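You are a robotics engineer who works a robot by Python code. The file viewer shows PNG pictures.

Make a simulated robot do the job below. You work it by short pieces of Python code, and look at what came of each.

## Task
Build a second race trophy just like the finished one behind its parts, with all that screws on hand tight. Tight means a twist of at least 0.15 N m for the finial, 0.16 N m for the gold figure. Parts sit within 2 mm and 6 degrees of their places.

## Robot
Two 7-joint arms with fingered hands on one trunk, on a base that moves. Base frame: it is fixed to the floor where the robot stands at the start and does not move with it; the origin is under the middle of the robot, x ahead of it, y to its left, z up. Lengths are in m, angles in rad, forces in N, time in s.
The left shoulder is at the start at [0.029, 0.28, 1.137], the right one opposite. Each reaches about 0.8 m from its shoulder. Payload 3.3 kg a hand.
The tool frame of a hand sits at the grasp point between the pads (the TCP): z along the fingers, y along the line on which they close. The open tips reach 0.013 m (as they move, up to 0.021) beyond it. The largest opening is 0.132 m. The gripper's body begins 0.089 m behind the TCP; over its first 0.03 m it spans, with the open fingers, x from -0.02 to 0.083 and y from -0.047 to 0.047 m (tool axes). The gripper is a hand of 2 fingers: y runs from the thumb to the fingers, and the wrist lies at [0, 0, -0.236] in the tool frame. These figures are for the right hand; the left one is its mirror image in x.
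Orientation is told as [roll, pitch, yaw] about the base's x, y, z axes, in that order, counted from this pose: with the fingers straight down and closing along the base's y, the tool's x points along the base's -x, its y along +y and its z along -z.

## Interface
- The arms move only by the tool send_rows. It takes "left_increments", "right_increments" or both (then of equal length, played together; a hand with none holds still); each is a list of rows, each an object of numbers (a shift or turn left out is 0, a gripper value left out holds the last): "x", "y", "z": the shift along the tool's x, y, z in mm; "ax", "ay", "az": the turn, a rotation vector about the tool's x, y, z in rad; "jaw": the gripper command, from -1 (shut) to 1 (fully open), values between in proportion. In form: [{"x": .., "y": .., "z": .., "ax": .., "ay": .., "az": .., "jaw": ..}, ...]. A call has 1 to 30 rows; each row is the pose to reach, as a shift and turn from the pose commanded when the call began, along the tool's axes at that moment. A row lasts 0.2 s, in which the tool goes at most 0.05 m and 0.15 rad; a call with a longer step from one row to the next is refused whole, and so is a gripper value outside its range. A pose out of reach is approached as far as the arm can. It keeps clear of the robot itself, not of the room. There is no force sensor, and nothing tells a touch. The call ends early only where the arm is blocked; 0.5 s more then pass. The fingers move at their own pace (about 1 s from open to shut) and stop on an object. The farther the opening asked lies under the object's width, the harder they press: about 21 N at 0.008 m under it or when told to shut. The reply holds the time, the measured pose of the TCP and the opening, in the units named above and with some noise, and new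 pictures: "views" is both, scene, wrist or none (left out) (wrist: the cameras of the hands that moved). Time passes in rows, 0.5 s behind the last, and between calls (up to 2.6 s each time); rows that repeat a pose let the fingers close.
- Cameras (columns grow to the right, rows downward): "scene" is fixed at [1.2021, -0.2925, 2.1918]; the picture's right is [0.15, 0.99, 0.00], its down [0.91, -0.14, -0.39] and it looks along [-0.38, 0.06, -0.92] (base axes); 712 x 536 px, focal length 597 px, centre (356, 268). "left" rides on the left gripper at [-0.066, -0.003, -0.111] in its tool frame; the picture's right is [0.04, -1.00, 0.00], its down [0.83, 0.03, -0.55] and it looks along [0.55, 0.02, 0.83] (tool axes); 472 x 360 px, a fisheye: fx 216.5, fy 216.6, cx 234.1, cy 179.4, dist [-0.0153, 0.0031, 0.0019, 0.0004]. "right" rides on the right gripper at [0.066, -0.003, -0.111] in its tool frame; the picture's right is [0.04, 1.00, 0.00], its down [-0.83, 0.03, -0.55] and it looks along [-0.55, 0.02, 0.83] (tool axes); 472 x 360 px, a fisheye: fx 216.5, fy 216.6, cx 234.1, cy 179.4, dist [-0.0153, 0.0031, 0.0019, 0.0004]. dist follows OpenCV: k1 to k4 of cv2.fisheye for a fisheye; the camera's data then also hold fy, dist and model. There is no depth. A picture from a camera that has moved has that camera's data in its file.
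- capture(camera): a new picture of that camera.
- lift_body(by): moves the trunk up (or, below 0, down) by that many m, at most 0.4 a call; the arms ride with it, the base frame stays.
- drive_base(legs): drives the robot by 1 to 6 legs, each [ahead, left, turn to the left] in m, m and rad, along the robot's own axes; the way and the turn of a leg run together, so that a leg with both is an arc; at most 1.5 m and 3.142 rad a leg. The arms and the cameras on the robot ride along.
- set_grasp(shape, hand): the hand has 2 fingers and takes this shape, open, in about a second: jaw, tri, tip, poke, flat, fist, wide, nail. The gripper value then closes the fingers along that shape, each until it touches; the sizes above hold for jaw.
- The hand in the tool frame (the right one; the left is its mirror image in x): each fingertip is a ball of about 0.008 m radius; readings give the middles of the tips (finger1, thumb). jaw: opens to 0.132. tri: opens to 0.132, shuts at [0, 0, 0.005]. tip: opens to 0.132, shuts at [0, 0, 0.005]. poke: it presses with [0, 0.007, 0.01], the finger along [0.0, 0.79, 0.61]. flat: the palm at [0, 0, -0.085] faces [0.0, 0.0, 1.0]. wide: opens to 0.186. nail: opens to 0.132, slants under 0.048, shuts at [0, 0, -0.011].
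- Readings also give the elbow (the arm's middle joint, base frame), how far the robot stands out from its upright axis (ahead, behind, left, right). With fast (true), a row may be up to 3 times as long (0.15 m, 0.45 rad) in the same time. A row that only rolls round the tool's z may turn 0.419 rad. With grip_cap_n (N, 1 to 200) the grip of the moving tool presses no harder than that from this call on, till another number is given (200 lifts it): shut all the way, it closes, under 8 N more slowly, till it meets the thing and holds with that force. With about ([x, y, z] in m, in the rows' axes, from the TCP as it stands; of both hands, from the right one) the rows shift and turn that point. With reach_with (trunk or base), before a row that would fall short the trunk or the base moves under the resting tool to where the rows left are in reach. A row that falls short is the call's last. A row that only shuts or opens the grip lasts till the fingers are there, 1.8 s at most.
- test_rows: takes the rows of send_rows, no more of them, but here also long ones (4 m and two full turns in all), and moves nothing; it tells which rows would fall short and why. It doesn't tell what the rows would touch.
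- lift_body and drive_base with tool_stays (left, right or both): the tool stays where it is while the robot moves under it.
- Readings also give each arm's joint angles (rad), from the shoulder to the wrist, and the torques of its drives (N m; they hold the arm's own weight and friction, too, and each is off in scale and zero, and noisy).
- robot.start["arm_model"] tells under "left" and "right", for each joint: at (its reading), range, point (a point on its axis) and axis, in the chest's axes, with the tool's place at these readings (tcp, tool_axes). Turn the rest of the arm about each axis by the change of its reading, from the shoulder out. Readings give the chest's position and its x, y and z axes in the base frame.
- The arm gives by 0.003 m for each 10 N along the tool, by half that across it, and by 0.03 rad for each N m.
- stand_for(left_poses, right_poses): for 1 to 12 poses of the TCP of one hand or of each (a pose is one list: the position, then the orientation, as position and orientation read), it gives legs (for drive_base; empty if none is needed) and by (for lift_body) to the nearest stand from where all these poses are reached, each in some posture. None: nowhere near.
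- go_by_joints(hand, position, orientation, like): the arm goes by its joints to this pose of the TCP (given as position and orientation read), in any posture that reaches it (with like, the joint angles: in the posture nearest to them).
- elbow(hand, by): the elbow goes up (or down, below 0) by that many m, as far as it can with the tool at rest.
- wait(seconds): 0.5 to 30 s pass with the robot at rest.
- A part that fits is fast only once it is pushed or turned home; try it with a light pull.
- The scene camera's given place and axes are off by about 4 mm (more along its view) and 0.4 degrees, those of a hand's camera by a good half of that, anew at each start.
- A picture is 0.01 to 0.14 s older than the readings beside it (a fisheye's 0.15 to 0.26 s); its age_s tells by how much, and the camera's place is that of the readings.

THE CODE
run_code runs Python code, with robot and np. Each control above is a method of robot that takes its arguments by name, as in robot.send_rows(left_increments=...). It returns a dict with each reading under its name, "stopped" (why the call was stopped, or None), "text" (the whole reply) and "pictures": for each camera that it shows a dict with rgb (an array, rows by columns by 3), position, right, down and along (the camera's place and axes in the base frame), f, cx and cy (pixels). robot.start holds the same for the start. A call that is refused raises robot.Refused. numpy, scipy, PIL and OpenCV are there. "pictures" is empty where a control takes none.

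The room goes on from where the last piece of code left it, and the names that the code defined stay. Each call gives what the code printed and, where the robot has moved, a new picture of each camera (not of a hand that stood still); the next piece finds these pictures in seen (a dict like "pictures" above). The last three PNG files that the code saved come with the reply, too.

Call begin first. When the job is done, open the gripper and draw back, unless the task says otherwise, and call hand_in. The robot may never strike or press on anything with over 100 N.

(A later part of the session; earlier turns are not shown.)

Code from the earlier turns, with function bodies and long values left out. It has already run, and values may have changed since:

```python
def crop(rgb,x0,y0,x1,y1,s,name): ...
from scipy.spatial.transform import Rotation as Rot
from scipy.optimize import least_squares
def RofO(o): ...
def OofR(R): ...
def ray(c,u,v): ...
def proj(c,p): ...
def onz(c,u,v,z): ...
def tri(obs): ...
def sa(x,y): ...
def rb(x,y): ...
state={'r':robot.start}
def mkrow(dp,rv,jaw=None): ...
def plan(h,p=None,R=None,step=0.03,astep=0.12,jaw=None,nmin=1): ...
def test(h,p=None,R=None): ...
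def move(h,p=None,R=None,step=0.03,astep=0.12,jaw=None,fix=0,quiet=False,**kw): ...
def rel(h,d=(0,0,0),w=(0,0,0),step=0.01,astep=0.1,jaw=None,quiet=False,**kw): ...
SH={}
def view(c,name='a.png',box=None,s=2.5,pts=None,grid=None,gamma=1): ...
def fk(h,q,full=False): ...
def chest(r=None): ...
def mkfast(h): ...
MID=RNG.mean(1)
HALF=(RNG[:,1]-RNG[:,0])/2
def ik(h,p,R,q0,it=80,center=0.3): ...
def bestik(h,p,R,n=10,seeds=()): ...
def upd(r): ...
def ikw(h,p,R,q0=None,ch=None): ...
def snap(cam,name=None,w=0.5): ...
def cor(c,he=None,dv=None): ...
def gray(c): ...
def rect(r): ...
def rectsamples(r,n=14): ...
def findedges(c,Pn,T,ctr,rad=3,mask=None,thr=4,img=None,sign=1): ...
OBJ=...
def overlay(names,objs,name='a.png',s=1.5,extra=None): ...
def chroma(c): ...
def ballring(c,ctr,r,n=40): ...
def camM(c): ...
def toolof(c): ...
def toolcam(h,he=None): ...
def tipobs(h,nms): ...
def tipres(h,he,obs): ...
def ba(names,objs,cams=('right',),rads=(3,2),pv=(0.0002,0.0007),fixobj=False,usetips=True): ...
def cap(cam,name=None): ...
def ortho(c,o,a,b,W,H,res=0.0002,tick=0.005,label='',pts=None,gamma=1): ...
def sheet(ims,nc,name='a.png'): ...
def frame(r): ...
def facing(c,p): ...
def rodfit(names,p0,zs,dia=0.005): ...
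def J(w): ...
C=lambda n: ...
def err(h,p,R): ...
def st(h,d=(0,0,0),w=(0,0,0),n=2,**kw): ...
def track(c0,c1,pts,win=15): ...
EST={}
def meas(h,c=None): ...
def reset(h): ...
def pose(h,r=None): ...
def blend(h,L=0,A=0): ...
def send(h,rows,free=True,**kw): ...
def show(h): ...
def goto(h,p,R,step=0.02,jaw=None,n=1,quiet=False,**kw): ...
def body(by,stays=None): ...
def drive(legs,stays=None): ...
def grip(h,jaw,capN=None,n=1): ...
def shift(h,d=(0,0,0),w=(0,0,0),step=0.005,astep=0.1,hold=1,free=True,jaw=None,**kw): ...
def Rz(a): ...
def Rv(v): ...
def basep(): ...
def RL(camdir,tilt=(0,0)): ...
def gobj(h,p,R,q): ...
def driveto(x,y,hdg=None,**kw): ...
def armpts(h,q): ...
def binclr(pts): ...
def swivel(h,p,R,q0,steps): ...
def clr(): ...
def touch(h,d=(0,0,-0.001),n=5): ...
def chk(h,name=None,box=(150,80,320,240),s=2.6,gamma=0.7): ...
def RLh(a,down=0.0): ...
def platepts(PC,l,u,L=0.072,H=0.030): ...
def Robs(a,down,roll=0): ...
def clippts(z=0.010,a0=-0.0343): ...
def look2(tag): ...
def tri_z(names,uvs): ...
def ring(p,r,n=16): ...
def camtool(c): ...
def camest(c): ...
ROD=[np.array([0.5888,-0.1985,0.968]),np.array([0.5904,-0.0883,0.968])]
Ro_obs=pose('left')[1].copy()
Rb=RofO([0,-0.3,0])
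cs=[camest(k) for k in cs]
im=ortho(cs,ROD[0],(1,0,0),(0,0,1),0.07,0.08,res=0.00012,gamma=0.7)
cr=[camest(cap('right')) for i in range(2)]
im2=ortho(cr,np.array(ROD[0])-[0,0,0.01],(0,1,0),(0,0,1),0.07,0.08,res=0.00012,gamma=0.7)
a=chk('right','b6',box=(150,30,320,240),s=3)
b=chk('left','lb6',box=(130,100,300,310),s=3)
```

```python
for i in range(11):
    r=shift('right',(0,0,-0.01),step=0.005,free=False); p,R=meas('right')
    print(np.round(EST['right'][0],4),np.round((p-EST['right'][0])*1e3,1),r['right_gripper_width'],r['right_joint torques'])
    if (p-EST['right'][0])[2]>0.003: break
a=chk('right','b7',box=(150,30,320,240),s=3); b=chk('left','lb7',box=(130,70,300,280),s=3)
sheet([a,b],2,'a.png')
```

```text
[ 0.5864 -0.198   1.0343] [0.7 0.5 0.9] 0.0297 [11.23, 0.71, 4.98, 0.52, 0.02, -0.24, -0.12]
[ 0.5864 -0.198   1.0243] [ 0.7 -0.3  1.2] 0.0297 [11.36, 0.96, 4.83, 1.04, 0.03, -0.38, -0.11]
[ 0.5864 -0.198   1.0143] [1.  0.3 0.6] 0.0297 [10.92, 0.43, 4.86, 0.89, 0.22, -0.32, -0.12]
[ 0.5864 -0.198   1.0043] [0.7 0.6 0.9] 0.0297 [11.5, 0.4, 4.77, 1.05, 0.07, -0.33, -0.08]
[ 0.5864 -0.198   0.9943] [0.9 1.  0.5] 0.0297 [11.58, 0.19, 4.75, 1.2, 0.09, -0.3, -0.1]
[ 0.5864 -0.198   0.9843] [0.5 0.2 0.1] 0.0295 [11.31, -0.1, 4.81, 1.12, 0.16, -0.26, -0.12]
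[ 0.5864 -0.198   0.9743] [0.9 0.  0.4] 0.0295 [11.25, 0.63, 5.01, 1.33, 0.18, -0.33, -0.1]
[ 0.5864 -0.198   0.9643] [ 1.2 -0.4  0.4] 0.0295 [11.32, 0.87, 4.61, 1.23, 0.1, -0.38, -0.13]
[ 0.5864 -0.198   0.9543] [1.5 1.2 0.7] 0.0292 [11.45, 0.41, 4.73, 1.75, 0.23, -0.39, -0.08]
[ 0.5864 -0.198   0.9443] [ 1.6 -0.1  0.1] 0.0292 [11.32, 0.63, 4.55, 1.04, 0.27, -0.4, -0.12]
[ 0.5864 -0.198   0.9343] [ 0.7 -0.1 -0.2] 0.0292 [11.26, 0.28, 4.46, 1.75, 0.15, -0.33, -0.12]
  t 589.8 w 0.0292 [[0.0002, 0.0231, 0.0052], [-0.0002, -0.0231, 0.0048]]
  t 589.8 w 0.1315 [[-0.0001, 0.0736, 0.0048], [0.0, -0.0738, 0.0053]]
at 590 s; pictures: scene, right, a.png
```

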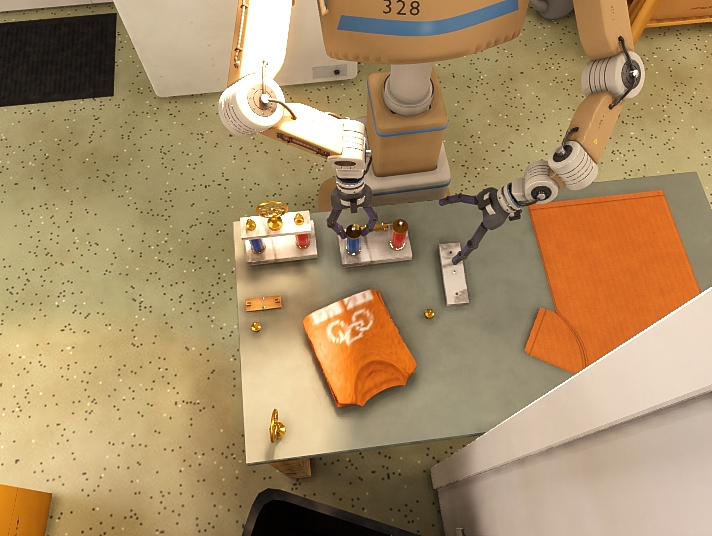

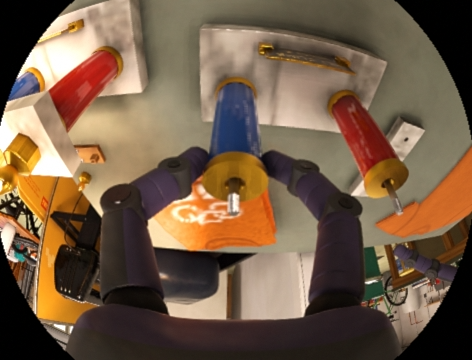

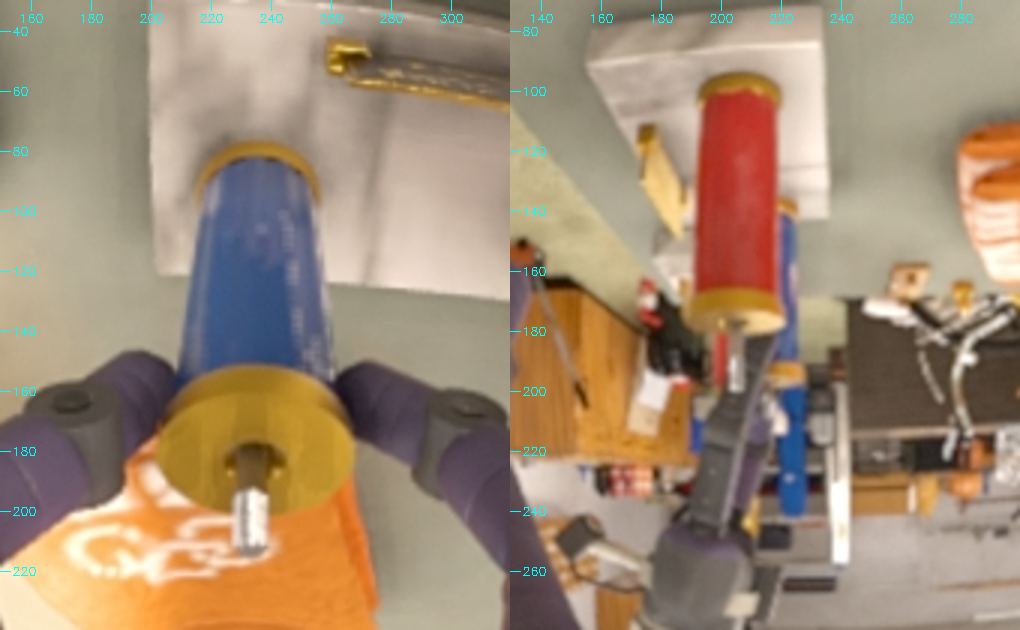

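```python
shift('right',(0,-0.0007,0),free=False)
touch('right',(0,0,-0.0015),4)
a=chk('right','b8',box=(150,30,320,240),s=3)
shift('right',(0,0,0.001),free=False)
grip('right',J(0.052),n=2)
shift('right',(0,0,0.10),step=0.015)
show('right')
b=chk('right','b9',box=(150,30,320,240),s=3)
sheet([a,b],2,'a.png')
```

```text
[ 0.5864 -0.1987  0.9328] [0.6 1.1 0.7] [[0.0002, 0.0231, 0.0052], [-0.0002, -0.0231, 0.0048]] [11.21, 0.28, 4.52, 1.49, 0.12, -0.26, -0.08]
[ 0.5864 -0.1987  0.9313] [1.  1.5 0.7] [[0.0002, 0.0231, 0.0052], [-0.0002, -0.0231, 0.0048]] [11.56, 0.33, 4.61, 1.53, 0.11, -0.27, -0.08]
[ 0.5864 -0.1987  0.9298] [1.4 2.2 2.2] [[0.0002, 0.0231, 0.0052], [-0.0002, -0.0231, 0.0048]] [10.68, 0.01, 4.11, 0.92, 0.25, -0.04, -0.12]
[ 0.5864 -0.1987  0.9283] [1.5 1.7 3.1] [[0.0002, 0.0231, 0.0052], [-0.0002, -0.0231, 0.0048]] [9.93, -0.06, 3.92, 1.01, 0.2, 0.01, -0.07]
  t 592.3 w 0.0297 [[0.0002, 0.0231, 0.0052], [-0.0002, -0.0231, 0.0048]]
width 0.0515 [[-0.0001, 0.0333, 0.0049], [0.0001, -0.0353, 0.0048]]
right t 596.0 est [ 0.5868 -0.1989  1.0299] [ 0.    -0.299  0.   ] meas-est [ 0.7 -0.3  1. ] [ 1.  1. -0.] w 0.0515 q [ 1.58  0.41 -2.05  2.06 -1.15 -0.52  1.61]
  t 596.0 w 0.0515 [[-0.0001, 0.0333, 0.0049], [0.0001, -0.0353, 0.0048]]
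at 596 s; pictures: scene, right, a.png
```

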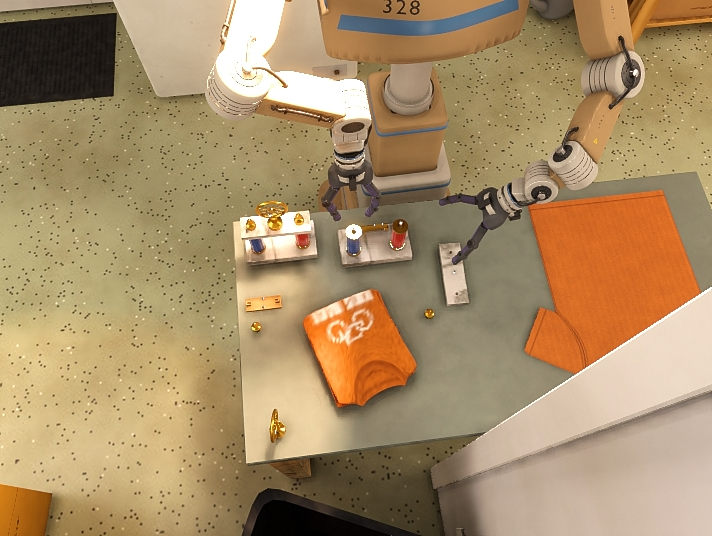

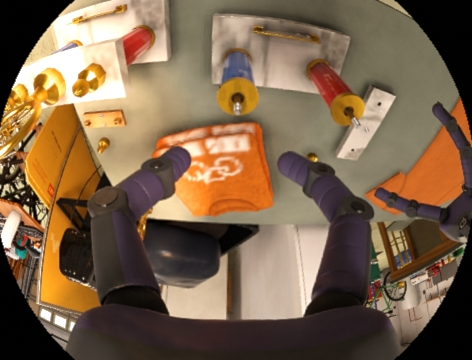

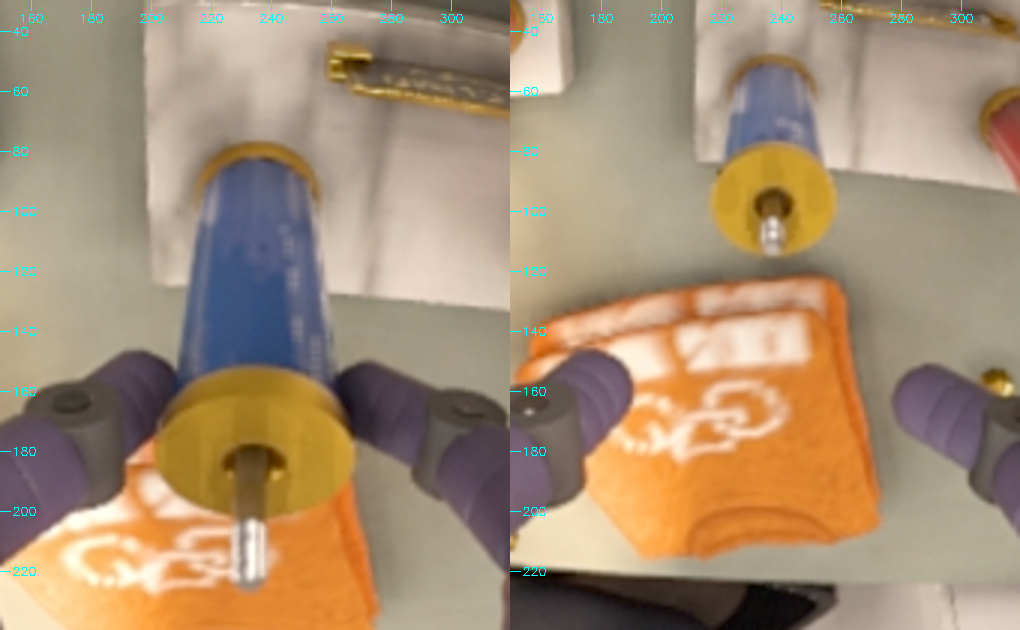

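```python
move('left',(0.58,0.24,1.12),Ro_obs,step=0.04)
cp,cR=chest(); print(cp)
Rd0=RofO([0,0,1.4996-np.pi/2]); Rd1=RofO([0,0,np.pi/2-0.0137])
for dx,dy,dz in [(0,0,0),(0,0,-0.08),(0,0,-0.12),(0.03,0,-0.1),(0.02,0.05,-0.1)]:
    ch=(cp+np.array([dx,dy,dz]),cR); print(dx,dy,dz)
    q0=None
    for p,R in [((0.6815,0.0369,1.0),Rd0),((0.6815,0.0369,0.836),Rd0),((0.6815,0.0369,1.0),Rd1),((0.5896,-0.1434,1.0),Rd1),((0.5896,-0.1434,0.95),Rd1)]:
        q,e,m,el=ikw('right',p,R,q0=q0,ch=ch); q0=q; print('   ',p,np.round(q,2),round(e,4),round(m,2),np.round(el,3))
```

```text
left t 598.5 est [0.5779 0.24   1.1215] [-0.     0.751  1.569] meas-est [-0.8 -0.   0.5] [ 1.  2. -1.] w 0.1315 q [ 0.9   1.07 -0.9   1.79 -1.26  0.33 -0.93]
[ 0.2308 -0.0033  1.4247]
0 0 0
    (0.6815, 0.0369, 1.0) [ 1.4  -0.4  -2.57  0.2  -0.1   1.16  2.13] 0.2394 0.0 [ 0.502 -0.153  1.357]
    (0.6815, 0.0369, 0.836) [ 1.06 -0.4  -2.57  0.03 -0.05  1.    2.16] 0.3147 0.0 [ 0.464 -0.153  1.276]
    (0.6815, 0.0369, 1.0) [ 1.4  -0.4  -2.57  0.21 -0.09  1.15  0.51] 0.2395 0.0 [ 0.502 -0.153  1.357]
    (0.5896, -0.1434, 1.0) [ 1.48  0.21 -1.96  1.57 -1.16 -0.09 -0.2 ] 0.0 0.31 [ 0.536 -0.317  1.389]
    (0.5896, -0.1434, 0.95) [ 1.3   0.2  -1.9   1.4  -1.15 -0.19 -0.35] 0.0 0.32 [ 0.526 -0.313  1.341]
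0 0 -0.08
    (0.6815, 0.0369, 1.0) [ 1.66 -0.4  -2.57  0.52 -0.62  1.01  1.74] 0.1095 0.0 [ 0.511 -0.153  1.344]
    (0.6815, 0.0369, 0.836) [ 1.18 -0.4  -2.57  0.03 -0.07  1.11  2.15] 0.2748 0.0 [ 0.48  -0.153  1.223]
    (0.6815, 0.0369, 1.0) [ 1.66 -0.4  -2.57  0.52 -0.62  1.01  0.11] 0.1093 0.0 [ 0.511 -0.153  1.344]
    (0.5896, -0.1434, 1.0) [ 1.74  0.23 -2.    1.75 -1.15  0.1  -0.05] 0.0 0.31 [ 0.535 -0.321  1.384]
    (0.5896, -0.1434, 0.95) [ 1.58  0.22 -1.98  1.65 -1.16 -0.02 -0.13] 0.0 0.31 [ 0.538 -0.319  1.337]
0 0 -0.12
    (0.6815, 0.0369, 1.0) [ 1.78 -0.4  -2.57  0.61 -0.7   1.01  1.69] 0.1051 0.0 [ 0.509 -0.153  1.337]
    (0.6815, 0.0369, 0.836) [ 1.27 -0.4  -2.57  0.08 -0.11  1.15  2.12] 0.2563 0.0 [ 0.491 -0.153  1.206]
    (0.6815, 0.0369, 1.0) [ 1.78 -0.4  -2.57  0.62 -0.7   1.01  0.07] 0.105 0.0 [ 0.509 -0.153  1.337]
    (0.5896, -0.1434, 1.0) [ 1.87  0.23 -2.01  1.8  -1.15  0.2  -0.  ] 0.0 0.32 [ 0.528 -0.323  1.38 ]
    (0.5896, -0.1434, 0.95) [ 1.71  0.23 -2.    1.73 -1.15  0.07 -0.06] 0.0 0.31 [ 0.537 -0.321  1.335]
0.03 0 -0.1
    (0.6815, 0.0369, 1.0) [ 1.75 -0.4  -2.37  0.73 -1.    0.74  1.51] 0.0962 0.0 [ 0.538 -0.149  1.352]
    (0.6815, 0.0369, 0.836) [ 1.25 -0.4  -2.57  0.17 -0.13  1.05  2.12] 0.2528 0.0 [ 0.519 -0.153  1.22 ]
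    (0.6815, 0.0369, 1.0) [ 1.75 -0.4  -2.37  0.73 -1.    0.74 -0.12] 0.0958 0.0 [ 0.538 -0.149  1.352]
    (0.5896, -0.1434, 1.0) [ 1.82  0.25 -2.    1.93 -1.14  0.1   0.1 ] 0.0 0.32 [ 0.561 -0.326  1.386]
    (0.5896, -0.1434, 0.95) [ 1.65  0.24 -2.    1.84 -1.15 -0.03  0.02] 0.0 0.32 [ 0.567 -0.324  1.339]
0.02 0.05 -0.1
    (0.6815, 0.0369, 1.0) [ 1.71 -0.36 -2.13  0.81 -1.19  0.51  1.31] 0.0 0.04 [ 0.531 -0.106  1.349]
    (0.6815, 0.0369, 0.836) [ 1.27 -0.4  -2.57  0.34 -0.5   0.86  1.72] 0.1356 0.0 [ 0.511 -0.103  1.225]
    (0.6815, 0.0369, 1.0) [ 1.72 -0.36 -2.13  0.81 -1.19  0.51 -0.32] 0.0 0.04 [ 0.531 -0.106  1.349]
    (0.5896, -0.1434, 1.0) [ 1.82  0.41 -2.02  1.96 -1.16  0.08 -0.04] 0.0 0.3 [ 0.54  -0.323  1.383]
    (0.5896, -0.1434, 0.95) [ 1.65  0.4  -2.    1.88 -1.16 -0.05 -0.11] 0.0 0.3 [ 0.546 -0.321  1.337]
at 599 s; pictures: scene, left
```

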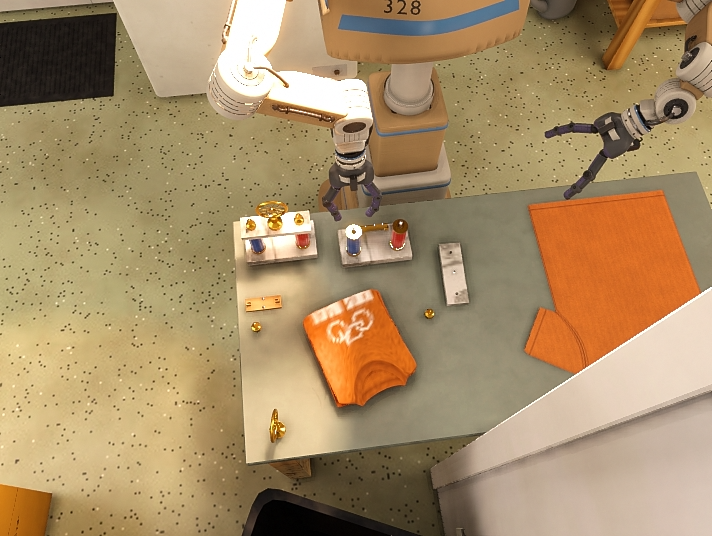

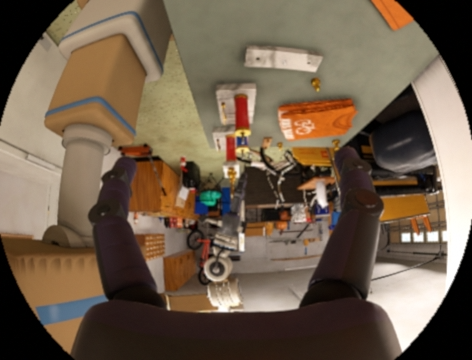

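```python
for dx,dy,dz in [(0.02,0.14,-0.1),(0.02,0.18,-0.1),(0.02,0.18,-0.06),(0.02,0.22,-0.1)]:
    ch=(cp+np.array([dx,dy,dz]),cR); print(dx,dy,dz)
    q0=None
    for p,R in [((0.6815,0.0369,1.0),Rd0),((0.6815,0.0369,0.836),Rd0),((0.6815,0.0369,1.0),Rd1),((0.5896,-0.1434,1.0),Rd1),((0.5896,-0.1434,0.95),Rd1),((0.778,-0.046,0.84),Rd0)]:
        q,e,m,el=ikw('right',p,R,q0=q0,ch=ch); q0=q; print('   ',p,np.round(q,2),round(e,4),round(m,2),np.round(el,3))
print(MID-HALF,MID+HALF)
```

```text
0.02 0.14 -0.1
    (0.6815, 0.0369, 1.0) [ 1.75  0.   -2.03  1.24 -1.18  0.32  1.33] 0.0 0.28 [ 0.557 -0.116  1.366]
    (0.6815, 0.0369, 0.836) [ 1.21 -0.15 -1.8   0.55 -1.18 -0.04  0.81] 0.0 0.25 [ 0.531 -0.069  1.22 ]
    (0.6815, 0.0369, 1.0) [ 1.75  0.   -2.03  1.24 -1.18  0.32 -0.3 ] 0.0 0.28 [ 0.557 -0.116  1.366]
    (0.5896, -0.1434, 1.0) [ 1.83  0.71 -2.04  2.02 -1.21  0.05 -0.28] 0.0 0.25 [ 0.502 -0.311  1.375]
    (0.5896, -0.1434, 0.95) [ 1.64  0.7  -1.99  1.93 -1.19 -0.08 -0.35] 0.0 0.27 [ 0.508 -0.309  1.332]
    (0.778, -0.046, 0.84) [ 1.26 -0.19 -2.57  0.11 -0.11  1.13  1.69] 0.2828 0.0 [ 0.53  -0.072  1.216]
0.02 0.18 -0.1
    (0.6815, 0.0369, 1.0) [ 1.76  0.13 -2.03  1.35 -1.18  0.28  1.3 ] 0.0 0.28 [ 0.557 -0.114  1.369]
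    (0.6815, 0.0369, 0.836) [ 1.23  0.02 -1.8   0.78 -1.17 -0.08  0.85] 0.0 0.3 [ 0.541 -0.08   1.223]
    (0.6815, 0.0369, 1.0) [ 1.76  0.13 -2.03  1.35 -1.18  0.28 -0.32] 0.0 0.29 [ 0.557 -0.114  1.369]
    (0.5896, -0.1434, 1.0) [ 1.83  0.83 -2.05  2.   -1.24  0.05 -0.42] 0.0 0.23 [ 0.48  -0.299  1.37 ]
    (0.5896, -0.1434, 0.95) [ 1.63  0.83 -1.98  1.92 -1.21 -0.08 -0.49] 0.0 0.26 [ 0.485 -0.297  1.329]
    (0.778, -0.046, 0.84) [ 1.29 -0.09 -2.57  0.21 -0.14  1.07  1.6 ] 0.2579 0.0 [ 0.538 -0.06   1.222]
0.02 0.18 -0.06
    (0.6815, 0.0369, 1.0) [ 1.64  0.12 -2.    1.28 -1.18  0.19  1.25] 0.0 0.29 [ 0.56  -0.111  1.375]
    (0.6815, 0.0369, 0.836) [ 1.12 -0.11 -1.77  0.42 -1.1  -0.06  0.64] 0.0 0.29 [ 0.523 -0.041  1.235]
    (0.6815, 0.0369, 1.0) [ 1.64  0.12 -2.    1.28 -1.18  0.19 -0.38] 0.0 0.29 [ 0.56  -0.111  1.375]
    (0.5896, -0.1434, 1.0) [ 1.67  0.83 -2.    1.94 -1.21 -0.06 -0.47] 0.0 0.25 [ 0.485 -0.298  1.377]
    (0.5896, -0.1434, 0.95) [ 1.47  0.81 -1.92  1.82 -1.18 -0.17 -0.57] 0.0 0.29 [ 0.486 -0.294  1.336]
    (0.778, -0.046, 0.84) [ 1.21 -0.12 -2.57  0.13 -0.09  1.06  1.63] 0.2835 0.0 [ 0.529 -0.052  1.243]
0.02 0.22 -0.1
    (0.6815, 0.0369, 1.0) [ 1.77  0.25 -2.03  1.43 -1.18  0.25  1.25] 0.0 0.28 [ 0.553 -0.109  1.37 ]
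    (0.6815, 0.0369, 0.836) [ 1.24  0.16 -1.8   0.91 -1.15 -0.09  0.85] 0.0 0.32 [ 0.542 -0.079  1.226]
    (0.6815, 0.0369, 1.0) [ 1.77  0.25 -2.03  1.43 -1.18  0.25 -0.38] 0.0 0.28 [ 0.553 -0.109  1.37 ]
    (0.5896, -0.1434, 1.0) [ 1.84  0.94 -2.05  1.96 -1.27  0.05 -0.57] 0.0 0.2 [ 0.457 -0.282  1.365]
    (0.5896, -0.1434, 0.95) [ 1.63  0.94 -1.97  1.88 -1.22 -0.07 -0.64] 0.0 0.25 [ 0.462 -0.28   1.327]
    (0.778, -0.046, 0.84) [ 1.28 -0.02 -2.57  0.22 -0.19  1.05  1.47] 0.2343 0.0 [ 0.54  -0.039  1.219]
[-1.1519 -0.4014 -2.5656  0.0349 -1.4661 -2.0071 -3.002 ] [2.9671 2.5656 2.5656 2.5133 1.4661 2.0071 3.002 ]
at 599 s; pictures: none, as the robot has not moved
```

```python
move('right',(0.64,-0.17,1.16),RofO([0,0,0]),step=0.03,jaw=J(0.075))
driveto(0.25,0.165,0)
body(-0.1)
goto('right',(0.6815,0.0369,0.90),Rd0,step=0.03)
c=snap('right','d0')
D0,DA,DB=frame(OBJ['deck'])
im=ortho(c,D0,-DB,DA,0.2,0.08,res=0.00017,pts=list(rect(OBJ['deck'])))
sheet([im],1,'a.png')
```

```text
right t 600.6 est [ 0.6405 -0.1707  1.1606] [ 0.    -0.001 -0.   ] meas-est [ 0.4 -0.5  0.5] [ 1. -2. -1.] w 0.0745 q [ 1.94  0.27 -1.99  1.61 -1.23  0.34  1.33]
base [0.248, 0.1703, 0.002] chest [0.2508, 0.1663, 1.4238]
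chest [0.2534, 0.1693, 1.3251]
right t 607.3 est [0.6815 0.0366 0.9   ] [-0.     0.001 -0.07 ] meas-est [ 0.  -0.4  0.1] [-0.  1.  2.] w 0.0745 q [ 1.51  0.06 -2.06  1.15 -1.09  0.13  1.21]
at 608 s; pictures: scene, right, left, a.png
```

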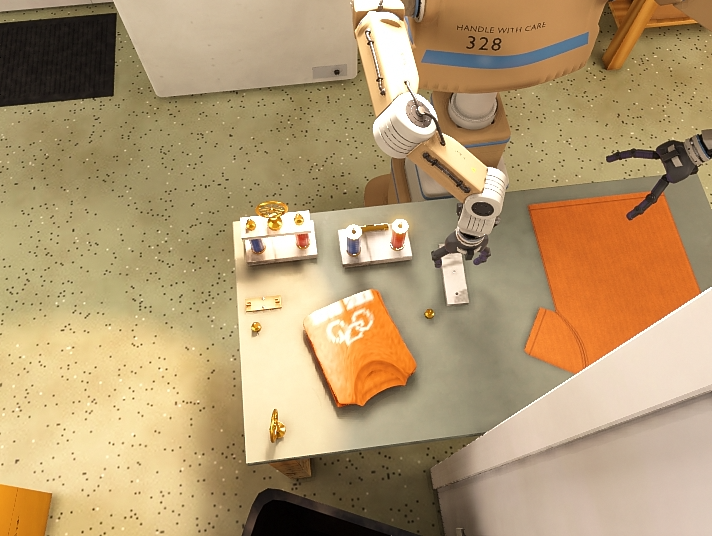

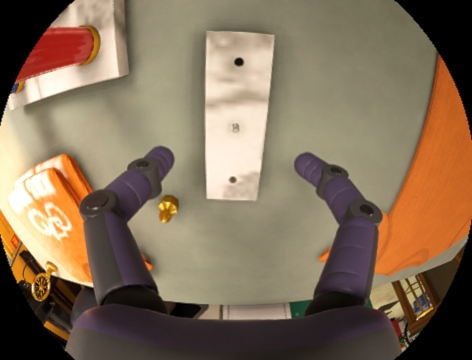

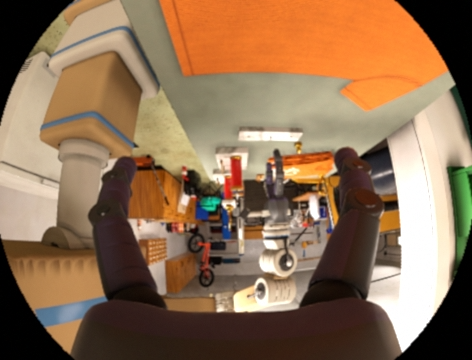

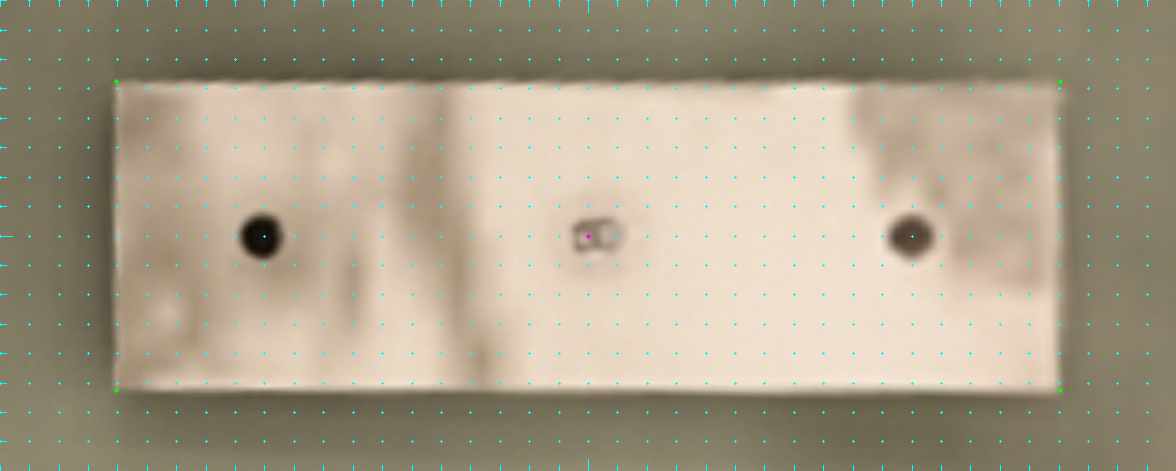

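```python
M0,MA,MB=frame(OBJ['model'])
Md=M0+MA*0.012; Md[2]=0.952
best=[]
for n,c in SH.items():
    if 'cam' not in c: continue
    cc=cor(c); d=np.array(cc['position'])-Md; 
    uv=proj(cc,np.array([Md+MB*0.08,Md-MB*0.08]))
    if d[2]>0.08 and np.all(uv[:,0]>10) and np.all(uv[:,0]<460) and np.all(uv[:,1]>5) and np.all(uv[:,1]<290): best.append((np.linalg.norm(d),n,np.round(d,2)))
best.sort(key=lambda a:a[0]); print(best[:8])
ims=[ortho(SH[n],Md,MB,-MA,0.2,0.08,res=0.00035,label=n,tick=0.01,gamma=1.5) for _,n,_ in best[:6]]
sheet(ims,2,'a.png')
```

```text
[(np.float64(0.23019941128730215), 'f0', array([ 0.14, -0.09,  0.16])), (np.float64(0.23807436177763297), 'p3', array([ 0.12, -0.15,  0.15])), (np.float64(0.24371640433091898), 'b9', array([-0.06,  0.17,  0.16])), (np.float64(0.247783827775135), 'm1', array([-0.19, -0.01,  0.15])), (np.float64(0.2547759615402155), 'b6', array([-0.06,  0.17,  0.18])), (np.float64(0.2605726500728172), 'p4', array([ 0.16, -0.15,  0.14])), (np.float64(0.27164786439862404), 'b5', array([-0.06,  0.17,  0.2 ])), (np.float64(0.2861058197748407), 'p5', array([ 0.22, -0.1 ,  0.15]))]
at 608 s; pictures: a.png
```

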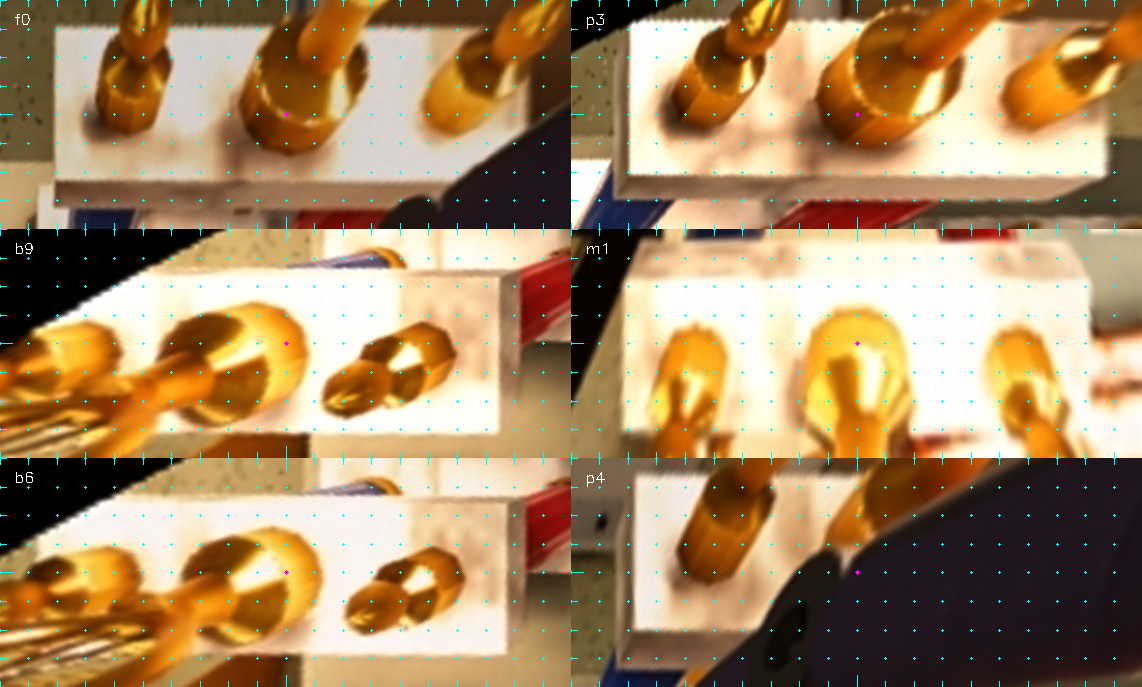

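```python
goto('right',(0.6815,0.0369,0.843),Rd0,step=0.015,jaw=J(0.068))
touch('right',(0,0,-0.001),8)
c=snap('right','d1',w=0)
im=ortho(camest(c),D0,-DB,DA,0.2,0.1,res=0.00017,pts=list(rect(OBJ['deck'])))
sheet([im],1,'a.png')
```

```text
right t 609.6 est [0.6814 0.0366 0.8428] [-0.     0.    -0.071] meas-est [-0.3 -0.7 -0.5] [-0.  1.  1.] w 0.0681 q [ 1.37 -0.02 -2.13  0.94 -1.    0.14  1.13]
[0.6814 0.0366 0.8418] [-0.2 -0.7  0.6] [[-0.0008, 0.0418, 0.0045], [-0.0003, -0.0432, 0.0048]] [13.76, -0.2, 3.52, -0.62, -0.04, 0.03, -0.08]
[0.6814 0.0366 0.8408] [0.5 0.5 0.1] [[-0.0008, 0.0418, 0.0045], [-0.0003, -0.0432, 0.0048]] [13.87, -0.26, 3.64, -0.32, -0.03, -0.05, -0.06]
[0.6814 0.0366 0.8398] [ 1.2 -0.7  0.2] [[-0.0008, 0.0418, 0.0045], [-0.0003, -0.0432, 0.0048]] [13.59, -0.75, 3.53, -0.68, 0.01, -0.04, -0.1]
[0.6814 0.0366 0.8388] [ 1.1 -1.6 -0.2] [[-0.0008, 0.0418, 0.0045], [-0.0003, -0.0432, 0.0048]] [13.32, -0.54, 3.43, -0.83, 0.05, 0.09, -0.11]
[0.6814 0.0366 0.8378] [ 1.3 -0.6 -1.4] [[-0.0008, 0.0418, 0.0045], [-0.0003, -0.0432, 0.0048]] [13.59, -0.77, 3.47, -0.8, 0.04, 0.05, -0.11]
[0.6814 0.0366 0.8368] [ 0.9 -0.9 -0.5] [[-0.0008, 0.0418, 0.0045], [-0.0003, -0.0432, 0.0048]] [13.2, 0.06, 3.67, -0.54, 0.03, -0.05, -0.06]
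[0.6814 0.0366 0.8358] [ 1.4  0.5 -2.2] [[-0.0008, 0.0418, 0.0045], [-0.0003, -0.0432, 0.0048]] [14.07, 0.05, 3.52, -0.52, -0.1, -0.06, -0.04]
[0.6814 0.0366 0.8348] [ 1.3 -0.4 -0.8] [[-0.0008, 0.0418, 0.0045], [-0.0003, -0.0432, 0.0048]] [13.72, -0.02, 3.58, -0.34, -0.02, -0.05, -0.07]
at 614 s; pictures: scene, right, a.png
```

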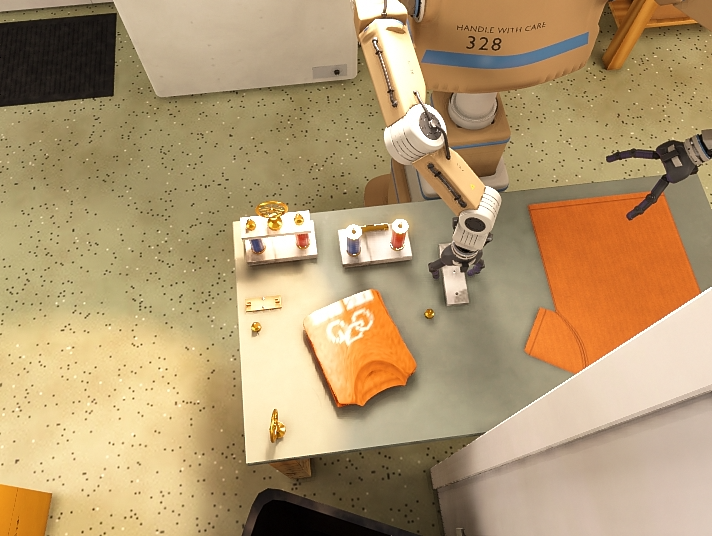

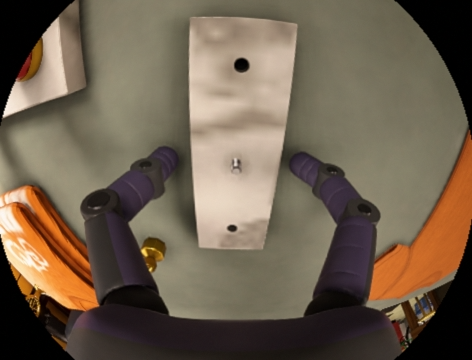

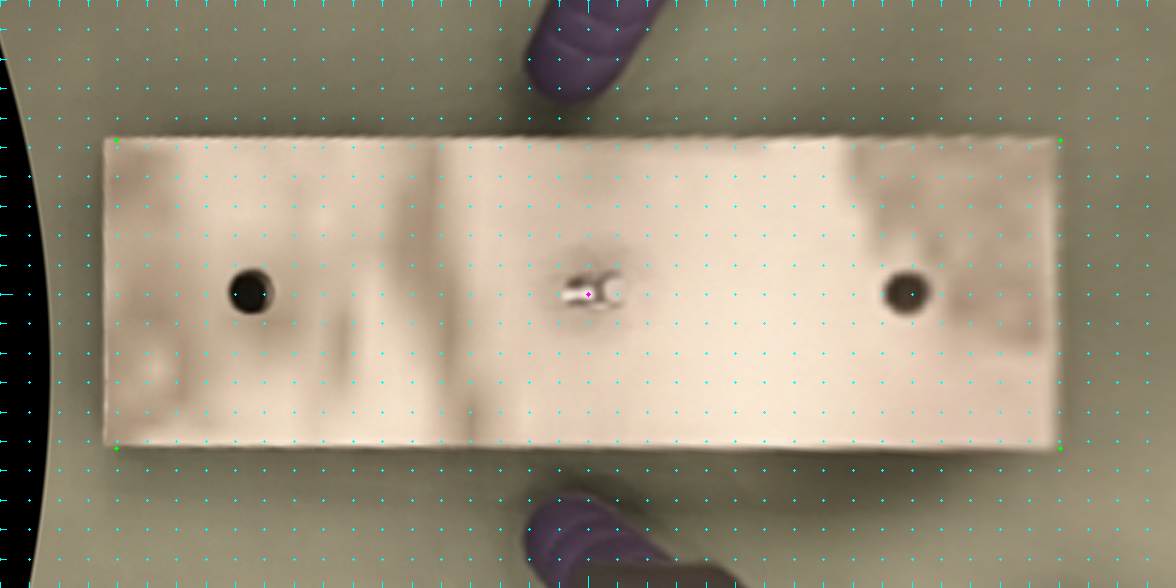

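```python
shift('right',-DB*(-0.0018)+DA*0.0004+np.array([0,0,0.0005]),free=False)
touch('right',(0,0,-0.0007),4)
c=snap('right','d1',w=0)
im=ortho(camest(c),D0,-DB,DA,0.2,0.1,res=0.00017,pts=list(rect(OBJ['deck'])))
sheet([im],1,'a.png')
```

```text
[0.6796 0.0372 0.8346] [ 0.7 -0.8 -0.2] [[-0.0008, 0.0418, 0.0045], [-0.0003, -0.0432, 0.0048]] [13.58, -0.14, 3.44, -0.6, 0.01, 0.02, -0.08]
[0.6796 0.0372 0.8339] [ 0.7 -0.8  0.5] [[-0.0008, 0.0418, 0.0045], [-0.0003, -0.0432, 0.0048]] [13.6, -0.27, 3.5, -0.72, -0.05, 0.0, -0.09]
[0.6796 0.0372 0.8332] [ 1.2 -1.2  0.6] [[-0.0008, 0.0418, 0.0045], [-0.0003, -0.0432, 0.0048]] [12.9, 0.04, 3.26, -0.39, -0.19, 0.11, -0.09]
[0.6796 0.0372 0.8325] [0.6 0.3 1.1] [[-0.0008, 0.0418, 0.0045], [-0.0003, -0.0432, 0.0048]] [11.63, 0.13, 3.14, -0.22, -0.17, -0.06, -0.12]
at 617 s; pictures: scene, a.png
```

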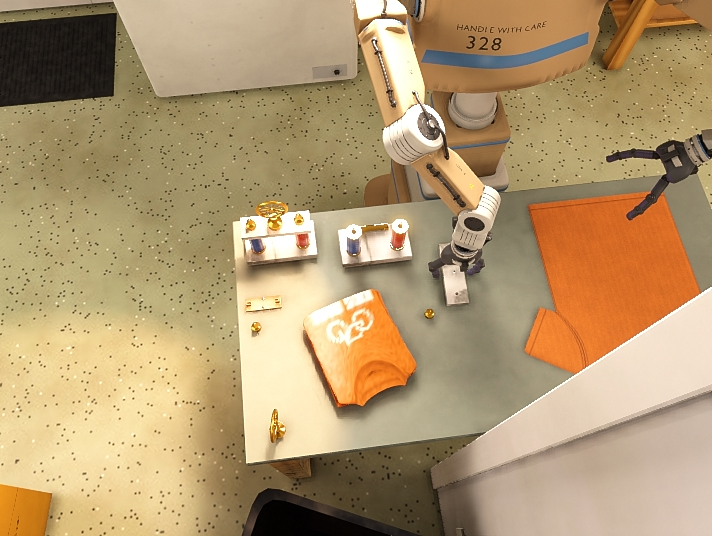

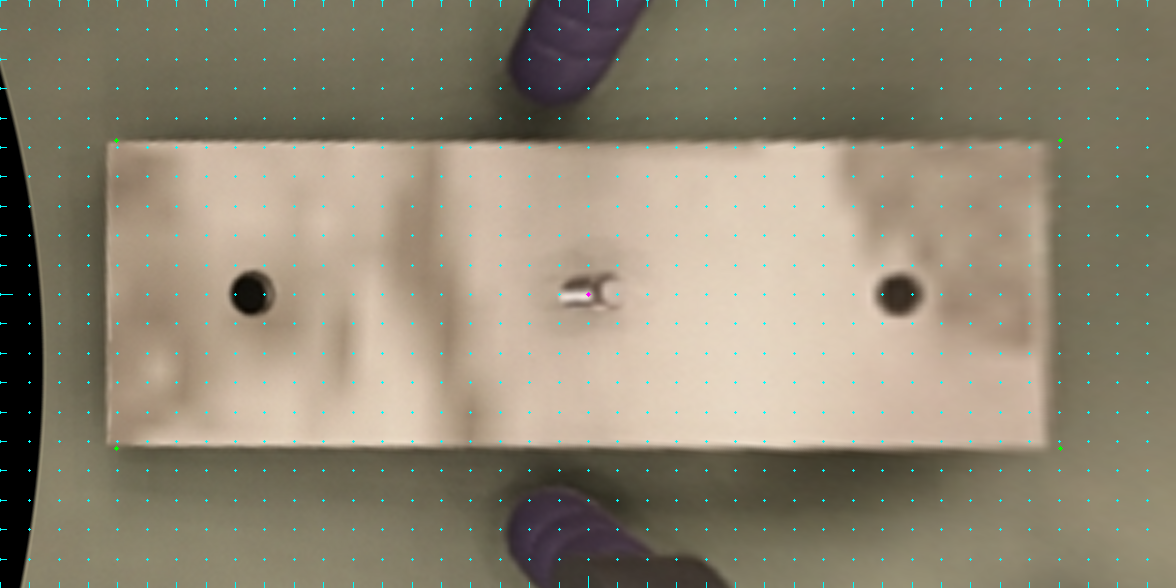

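```python
shift('right',(0,0,0.002),free=False)
grip('right',-1,capN=7,n=2)
grip('right',-1,capN=14,n=2)
a=chk('right','d2',box=(150,0,330,270),s=2.4)
shift('right',(0,0,0.012),step=0.003)
b=chk('right','d3',box=(150,0,330,270),s=2.4)
sheet([a,b],2,'a.png'); show('right'); print(state['r']['right_joint torques'])
```

```text
width 0.0466 [[0.0002, 0.0323, 0.0051], [-0.0003, -0.0314, 0.0049]]
width 0.0467 [[0.0002, 0.0323, 0.0051], [0.0006, -0.0309, 0.0054]]
  t 619.7 w 0.0467 [[0.0002, 0.0323, 0.0051], [0.0006, -0.0309, 0.0054]]
  t 621.0 w 0.0467 [[0.0002, 0.0323, 0.0051], [0.0006, -0.0309, 0.0054]]
right t 621.0 est [0.6798 0.0371 0.8467] [-0.001  0.001 -0.071] meas-est [ 0.7 -0.1  0.7] [-2.  2.  0.] w 0.0467 q [ 1.38 -0.01 -2.11  0.96 -1.01  0.12  1.13]
[14.92, -0.72, 3.99, -1.03, -0.1, 0.12, -0.14]
at 621 s; pictures: scene, right, a.png
```

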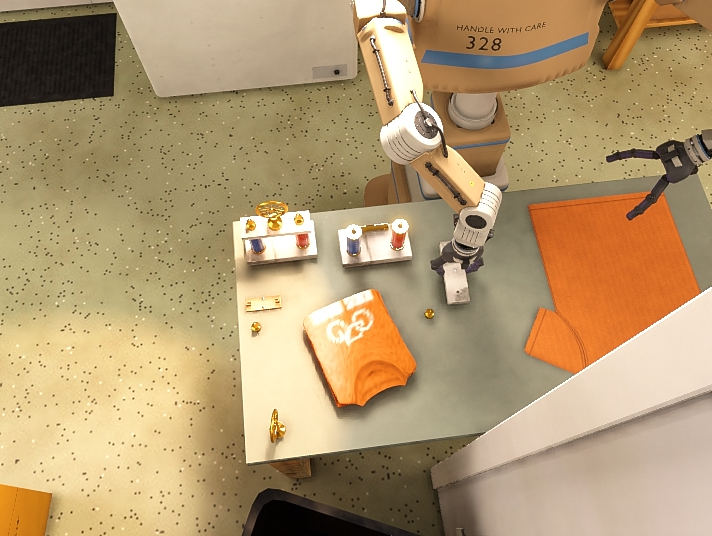

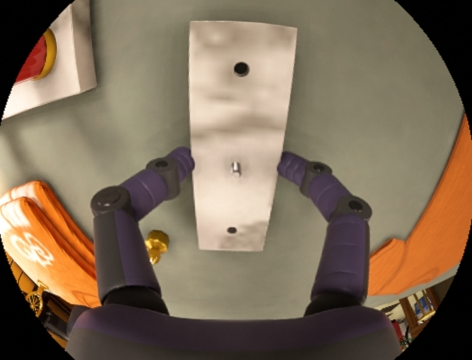

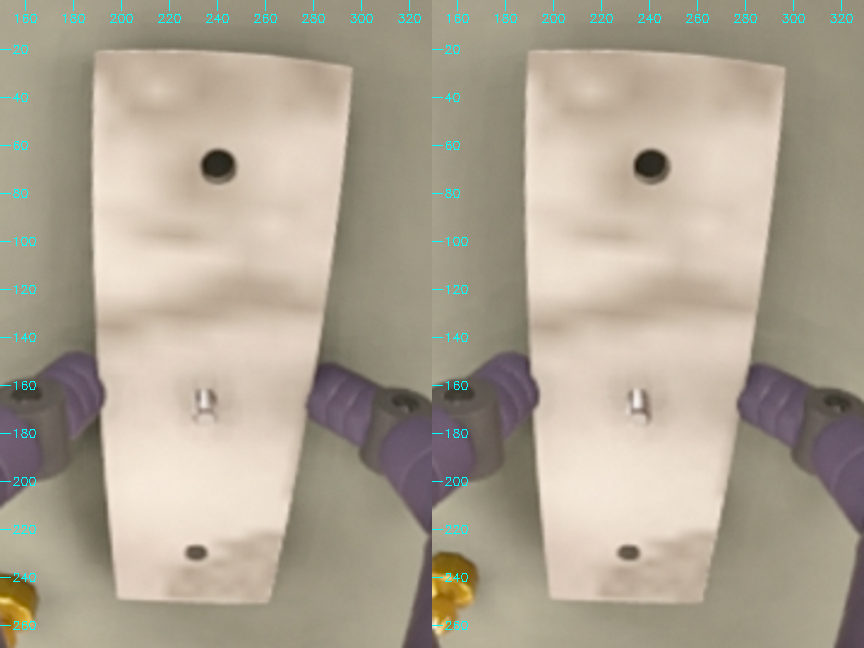

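```python
def deckpts(x,n=14):
    # x: centre of the top (tool frame) + rotvec ; deck axes: long = tool x, wide = tool y, up = -z
    R=Rot.from_rotvec(x[3:]).as_matrix(); W,L=0.0525,0.1606
    Cn=np.array([[-L/2,-W/2,0],[L/2,-W/2,0],[L/2,W/2,0],[-L/2,W/2,0]]); ts=np.linspace(.06,.94,n); Pn=[];T=[]
    for i in range(4):
        A,B=Cn[i],Cn[(i+1)%4]; Pn.append(A+ts[:,None]*(B-A)); T.append(np.tile((B-A)/np.linalg.norm(B-A),(n,1)))
    return np.vstack(Pn)@R.T+x[:3],np.vstack(T)@R.T
def deckfit(c,x0,img=None):
    ct=camtool(c); x=np.array(x0,float); g=gray(c) if img is None else img
    for rad in (4,2):
        Pn,T=deckpts(x); e=findedges(ct,Pn,T,x[:3],rad,None,img=g)
        e=e[np.abs(Pn[e[:,0].astype(int),0])>0.016]
        f=lambda x:((proj(cor(ct),deckpts(x)[0][e[:,0].astype(int)])-e[:,1:3])*e[:,3:5]).sum(1)
        r=least_squares(f,x,loss='cauchy',f_scale=0.3,x_scale=[1e-3]*3+[1e-2]*3); x=r.x
    print('deck in tool',np.round(x*1e3,1),len(e),np.round(np.median(np.abs(r.fun)),2)); return x
xd=deckfit(SH['d2'],[0,0,0.002,0,0,0]); xd=deckfit(SH['d3'],xd)
shift('right',(0,0,0.02),step=0.005); upd(robot.wait(seconds=2))
xd=deckfit(cap('right','d4'),xd)
```

```text
deck in tool [ -0.1   0.4   1.2  -3.3 -10.6   3.3] 52 0.09
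deck in tool [-0.2  0.6  1.2  1.6 -8.3  2.3] 52 0.1
deck in tool [-0.2  0.6  1.2  2.3 -7.9  2.3] 52 0.1
at 624 s; pictures: scene, right
```

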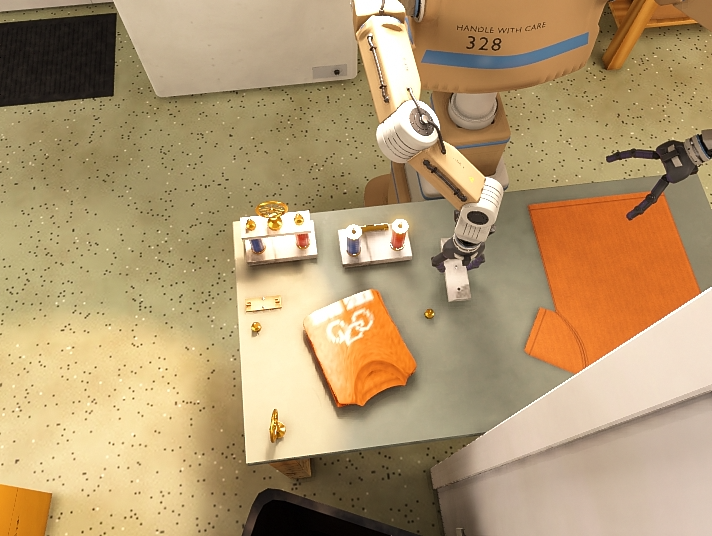

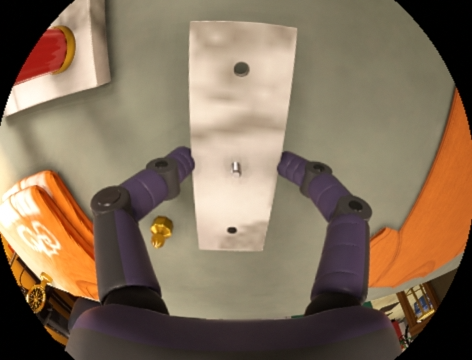

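```python
move('right',(0.6815,0.0369,1.01),Rd0,step=0.012)
xd=deckfit(cap('right'),xd)
move('right',(0.67,0.0,1.02),Rd1,step=0.012,astep=0.08)
xd=deckfit(cap('right'),xd)
driveto(0.24,0.05,0)
xd=deckfit(cap('right'),xd)
show('right');show('left')
```

```text
right t 626.9 est [0.6814 0.0366 1.0103] [-0.001 -0.001 -0.072] meas-est [-0.1 -0.4  0.3] [-3. -3. -2.] w 0.0467 q [ 1.75  0.13 -1.95  1.36 -1.26  0.24  1.32]
deck in tool [-0.1  0.7  1.3  1.1 -4.5  2.4] 52 0.1
right t 631.6 est [ 0.6698 -0.      1.0194] [-0.001 -0.     1.555] meas-est [-0.  -0.  -0.1] [ 0. -1. -3.] w 0.0467 q [ 1.94  0.2  -2.2   1.58 -1.01  0.35 -0.19]
deck in tool [-0.3  0.8  1.3 15.4 -3.1  3.3] 49 0.1
base [0.243, 0.0509, 0.001] chest [0.2455, 0.0509, 1.3234]
deck in tool [-0.2  0.9  1.5 14.4 -6.5  4.1] 50 0.13
right t 633.4 est [ 0.6617 -0.1181  1.0197] [-0.002 -0.     1.554] meas-est [0. 0. 0.] [0. 0. 0.] w 0.0467 q [ 1.94  0.2  -2.2   1.58 -1.01  0.35 -0.18]
left t 633.4 est [0.5895 0.2942 1.0226] [-0.     0.752  1.571] meas-est [0. 0. 0.] [0. 0. 0.] w 0.1315 q [ 0.86  1.05 -0.82  1.79 -1.31  0.31 -0.94]
at 633 s; pictures: scene, right, left
```

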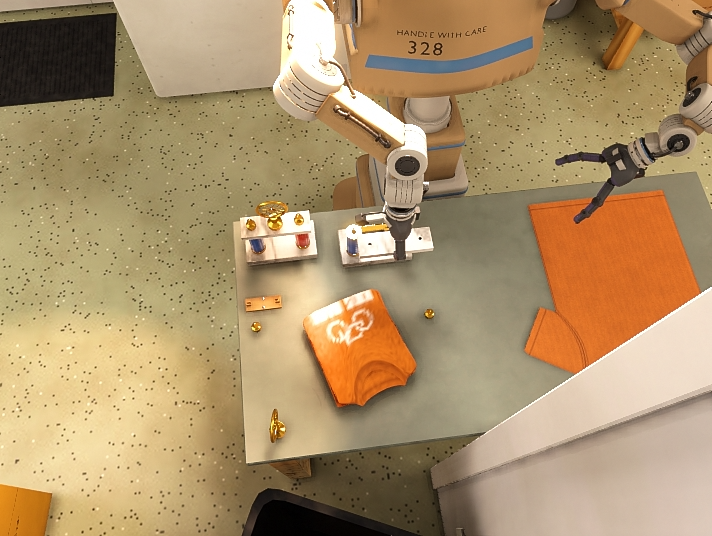

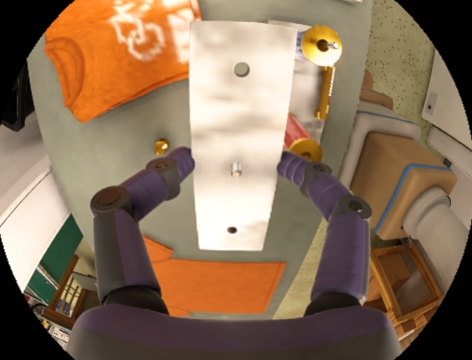

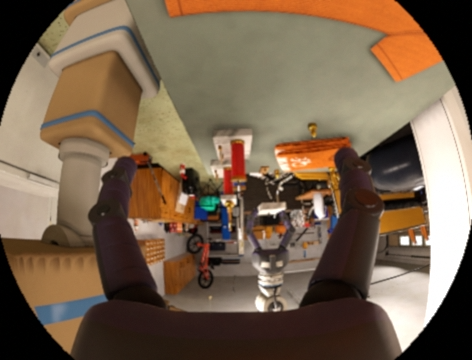

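```python
goto('right',(0.632,-0.1434,0.995),Rd1,step=0.01)
goto('left',(0.592,0.06,0.965),Ro_obs,step=0.03)
c=snap('right','d5'); xd=deckfit(c,xd)
ims=[]
for k in (0,1):
    ims.append(ortho(camest(c),np.array(ROD[k]),(-1,0,0),(0,-1,0),0.05,0.05,res=0.0001,label='tip'))
for k in (0,1):
    ims.append(ortho(camest(c),np.array(ROD[k])*[1,1,0]+[0,0,0.941],(-1,0,0),(0,-1,0),0.05,0.05,res=0.0001,label='coltop'))
sheet(ims,2,'a.png')
```

```text
right t 636.2 est [ 0.6325 -0.1433  0.9951] [-0.    -0.     1.559] meas-est [0.8 0.1 0.3] [ 0. -1.  4.] w 0.0467 q [ 1.91  0.31 -2.21  1.76 -0.99  0.22 -0.15]
left t 639.1 est [0.5916 0.0599 0.9649] [-0.     0.751  1.57 ] meas-est [-0.5 -0.1 -0.1] [1. 1. 1.] w 0.1315 q [ 0.87  0.44 -1.07  1.71 -1.12 -0.2  -0.68]
deck in tool [-0.3  0.8  1.3 13.9 -2.7  2.5] 51 0.1
at 640 s; pictures: scene, right, left, a.png
```

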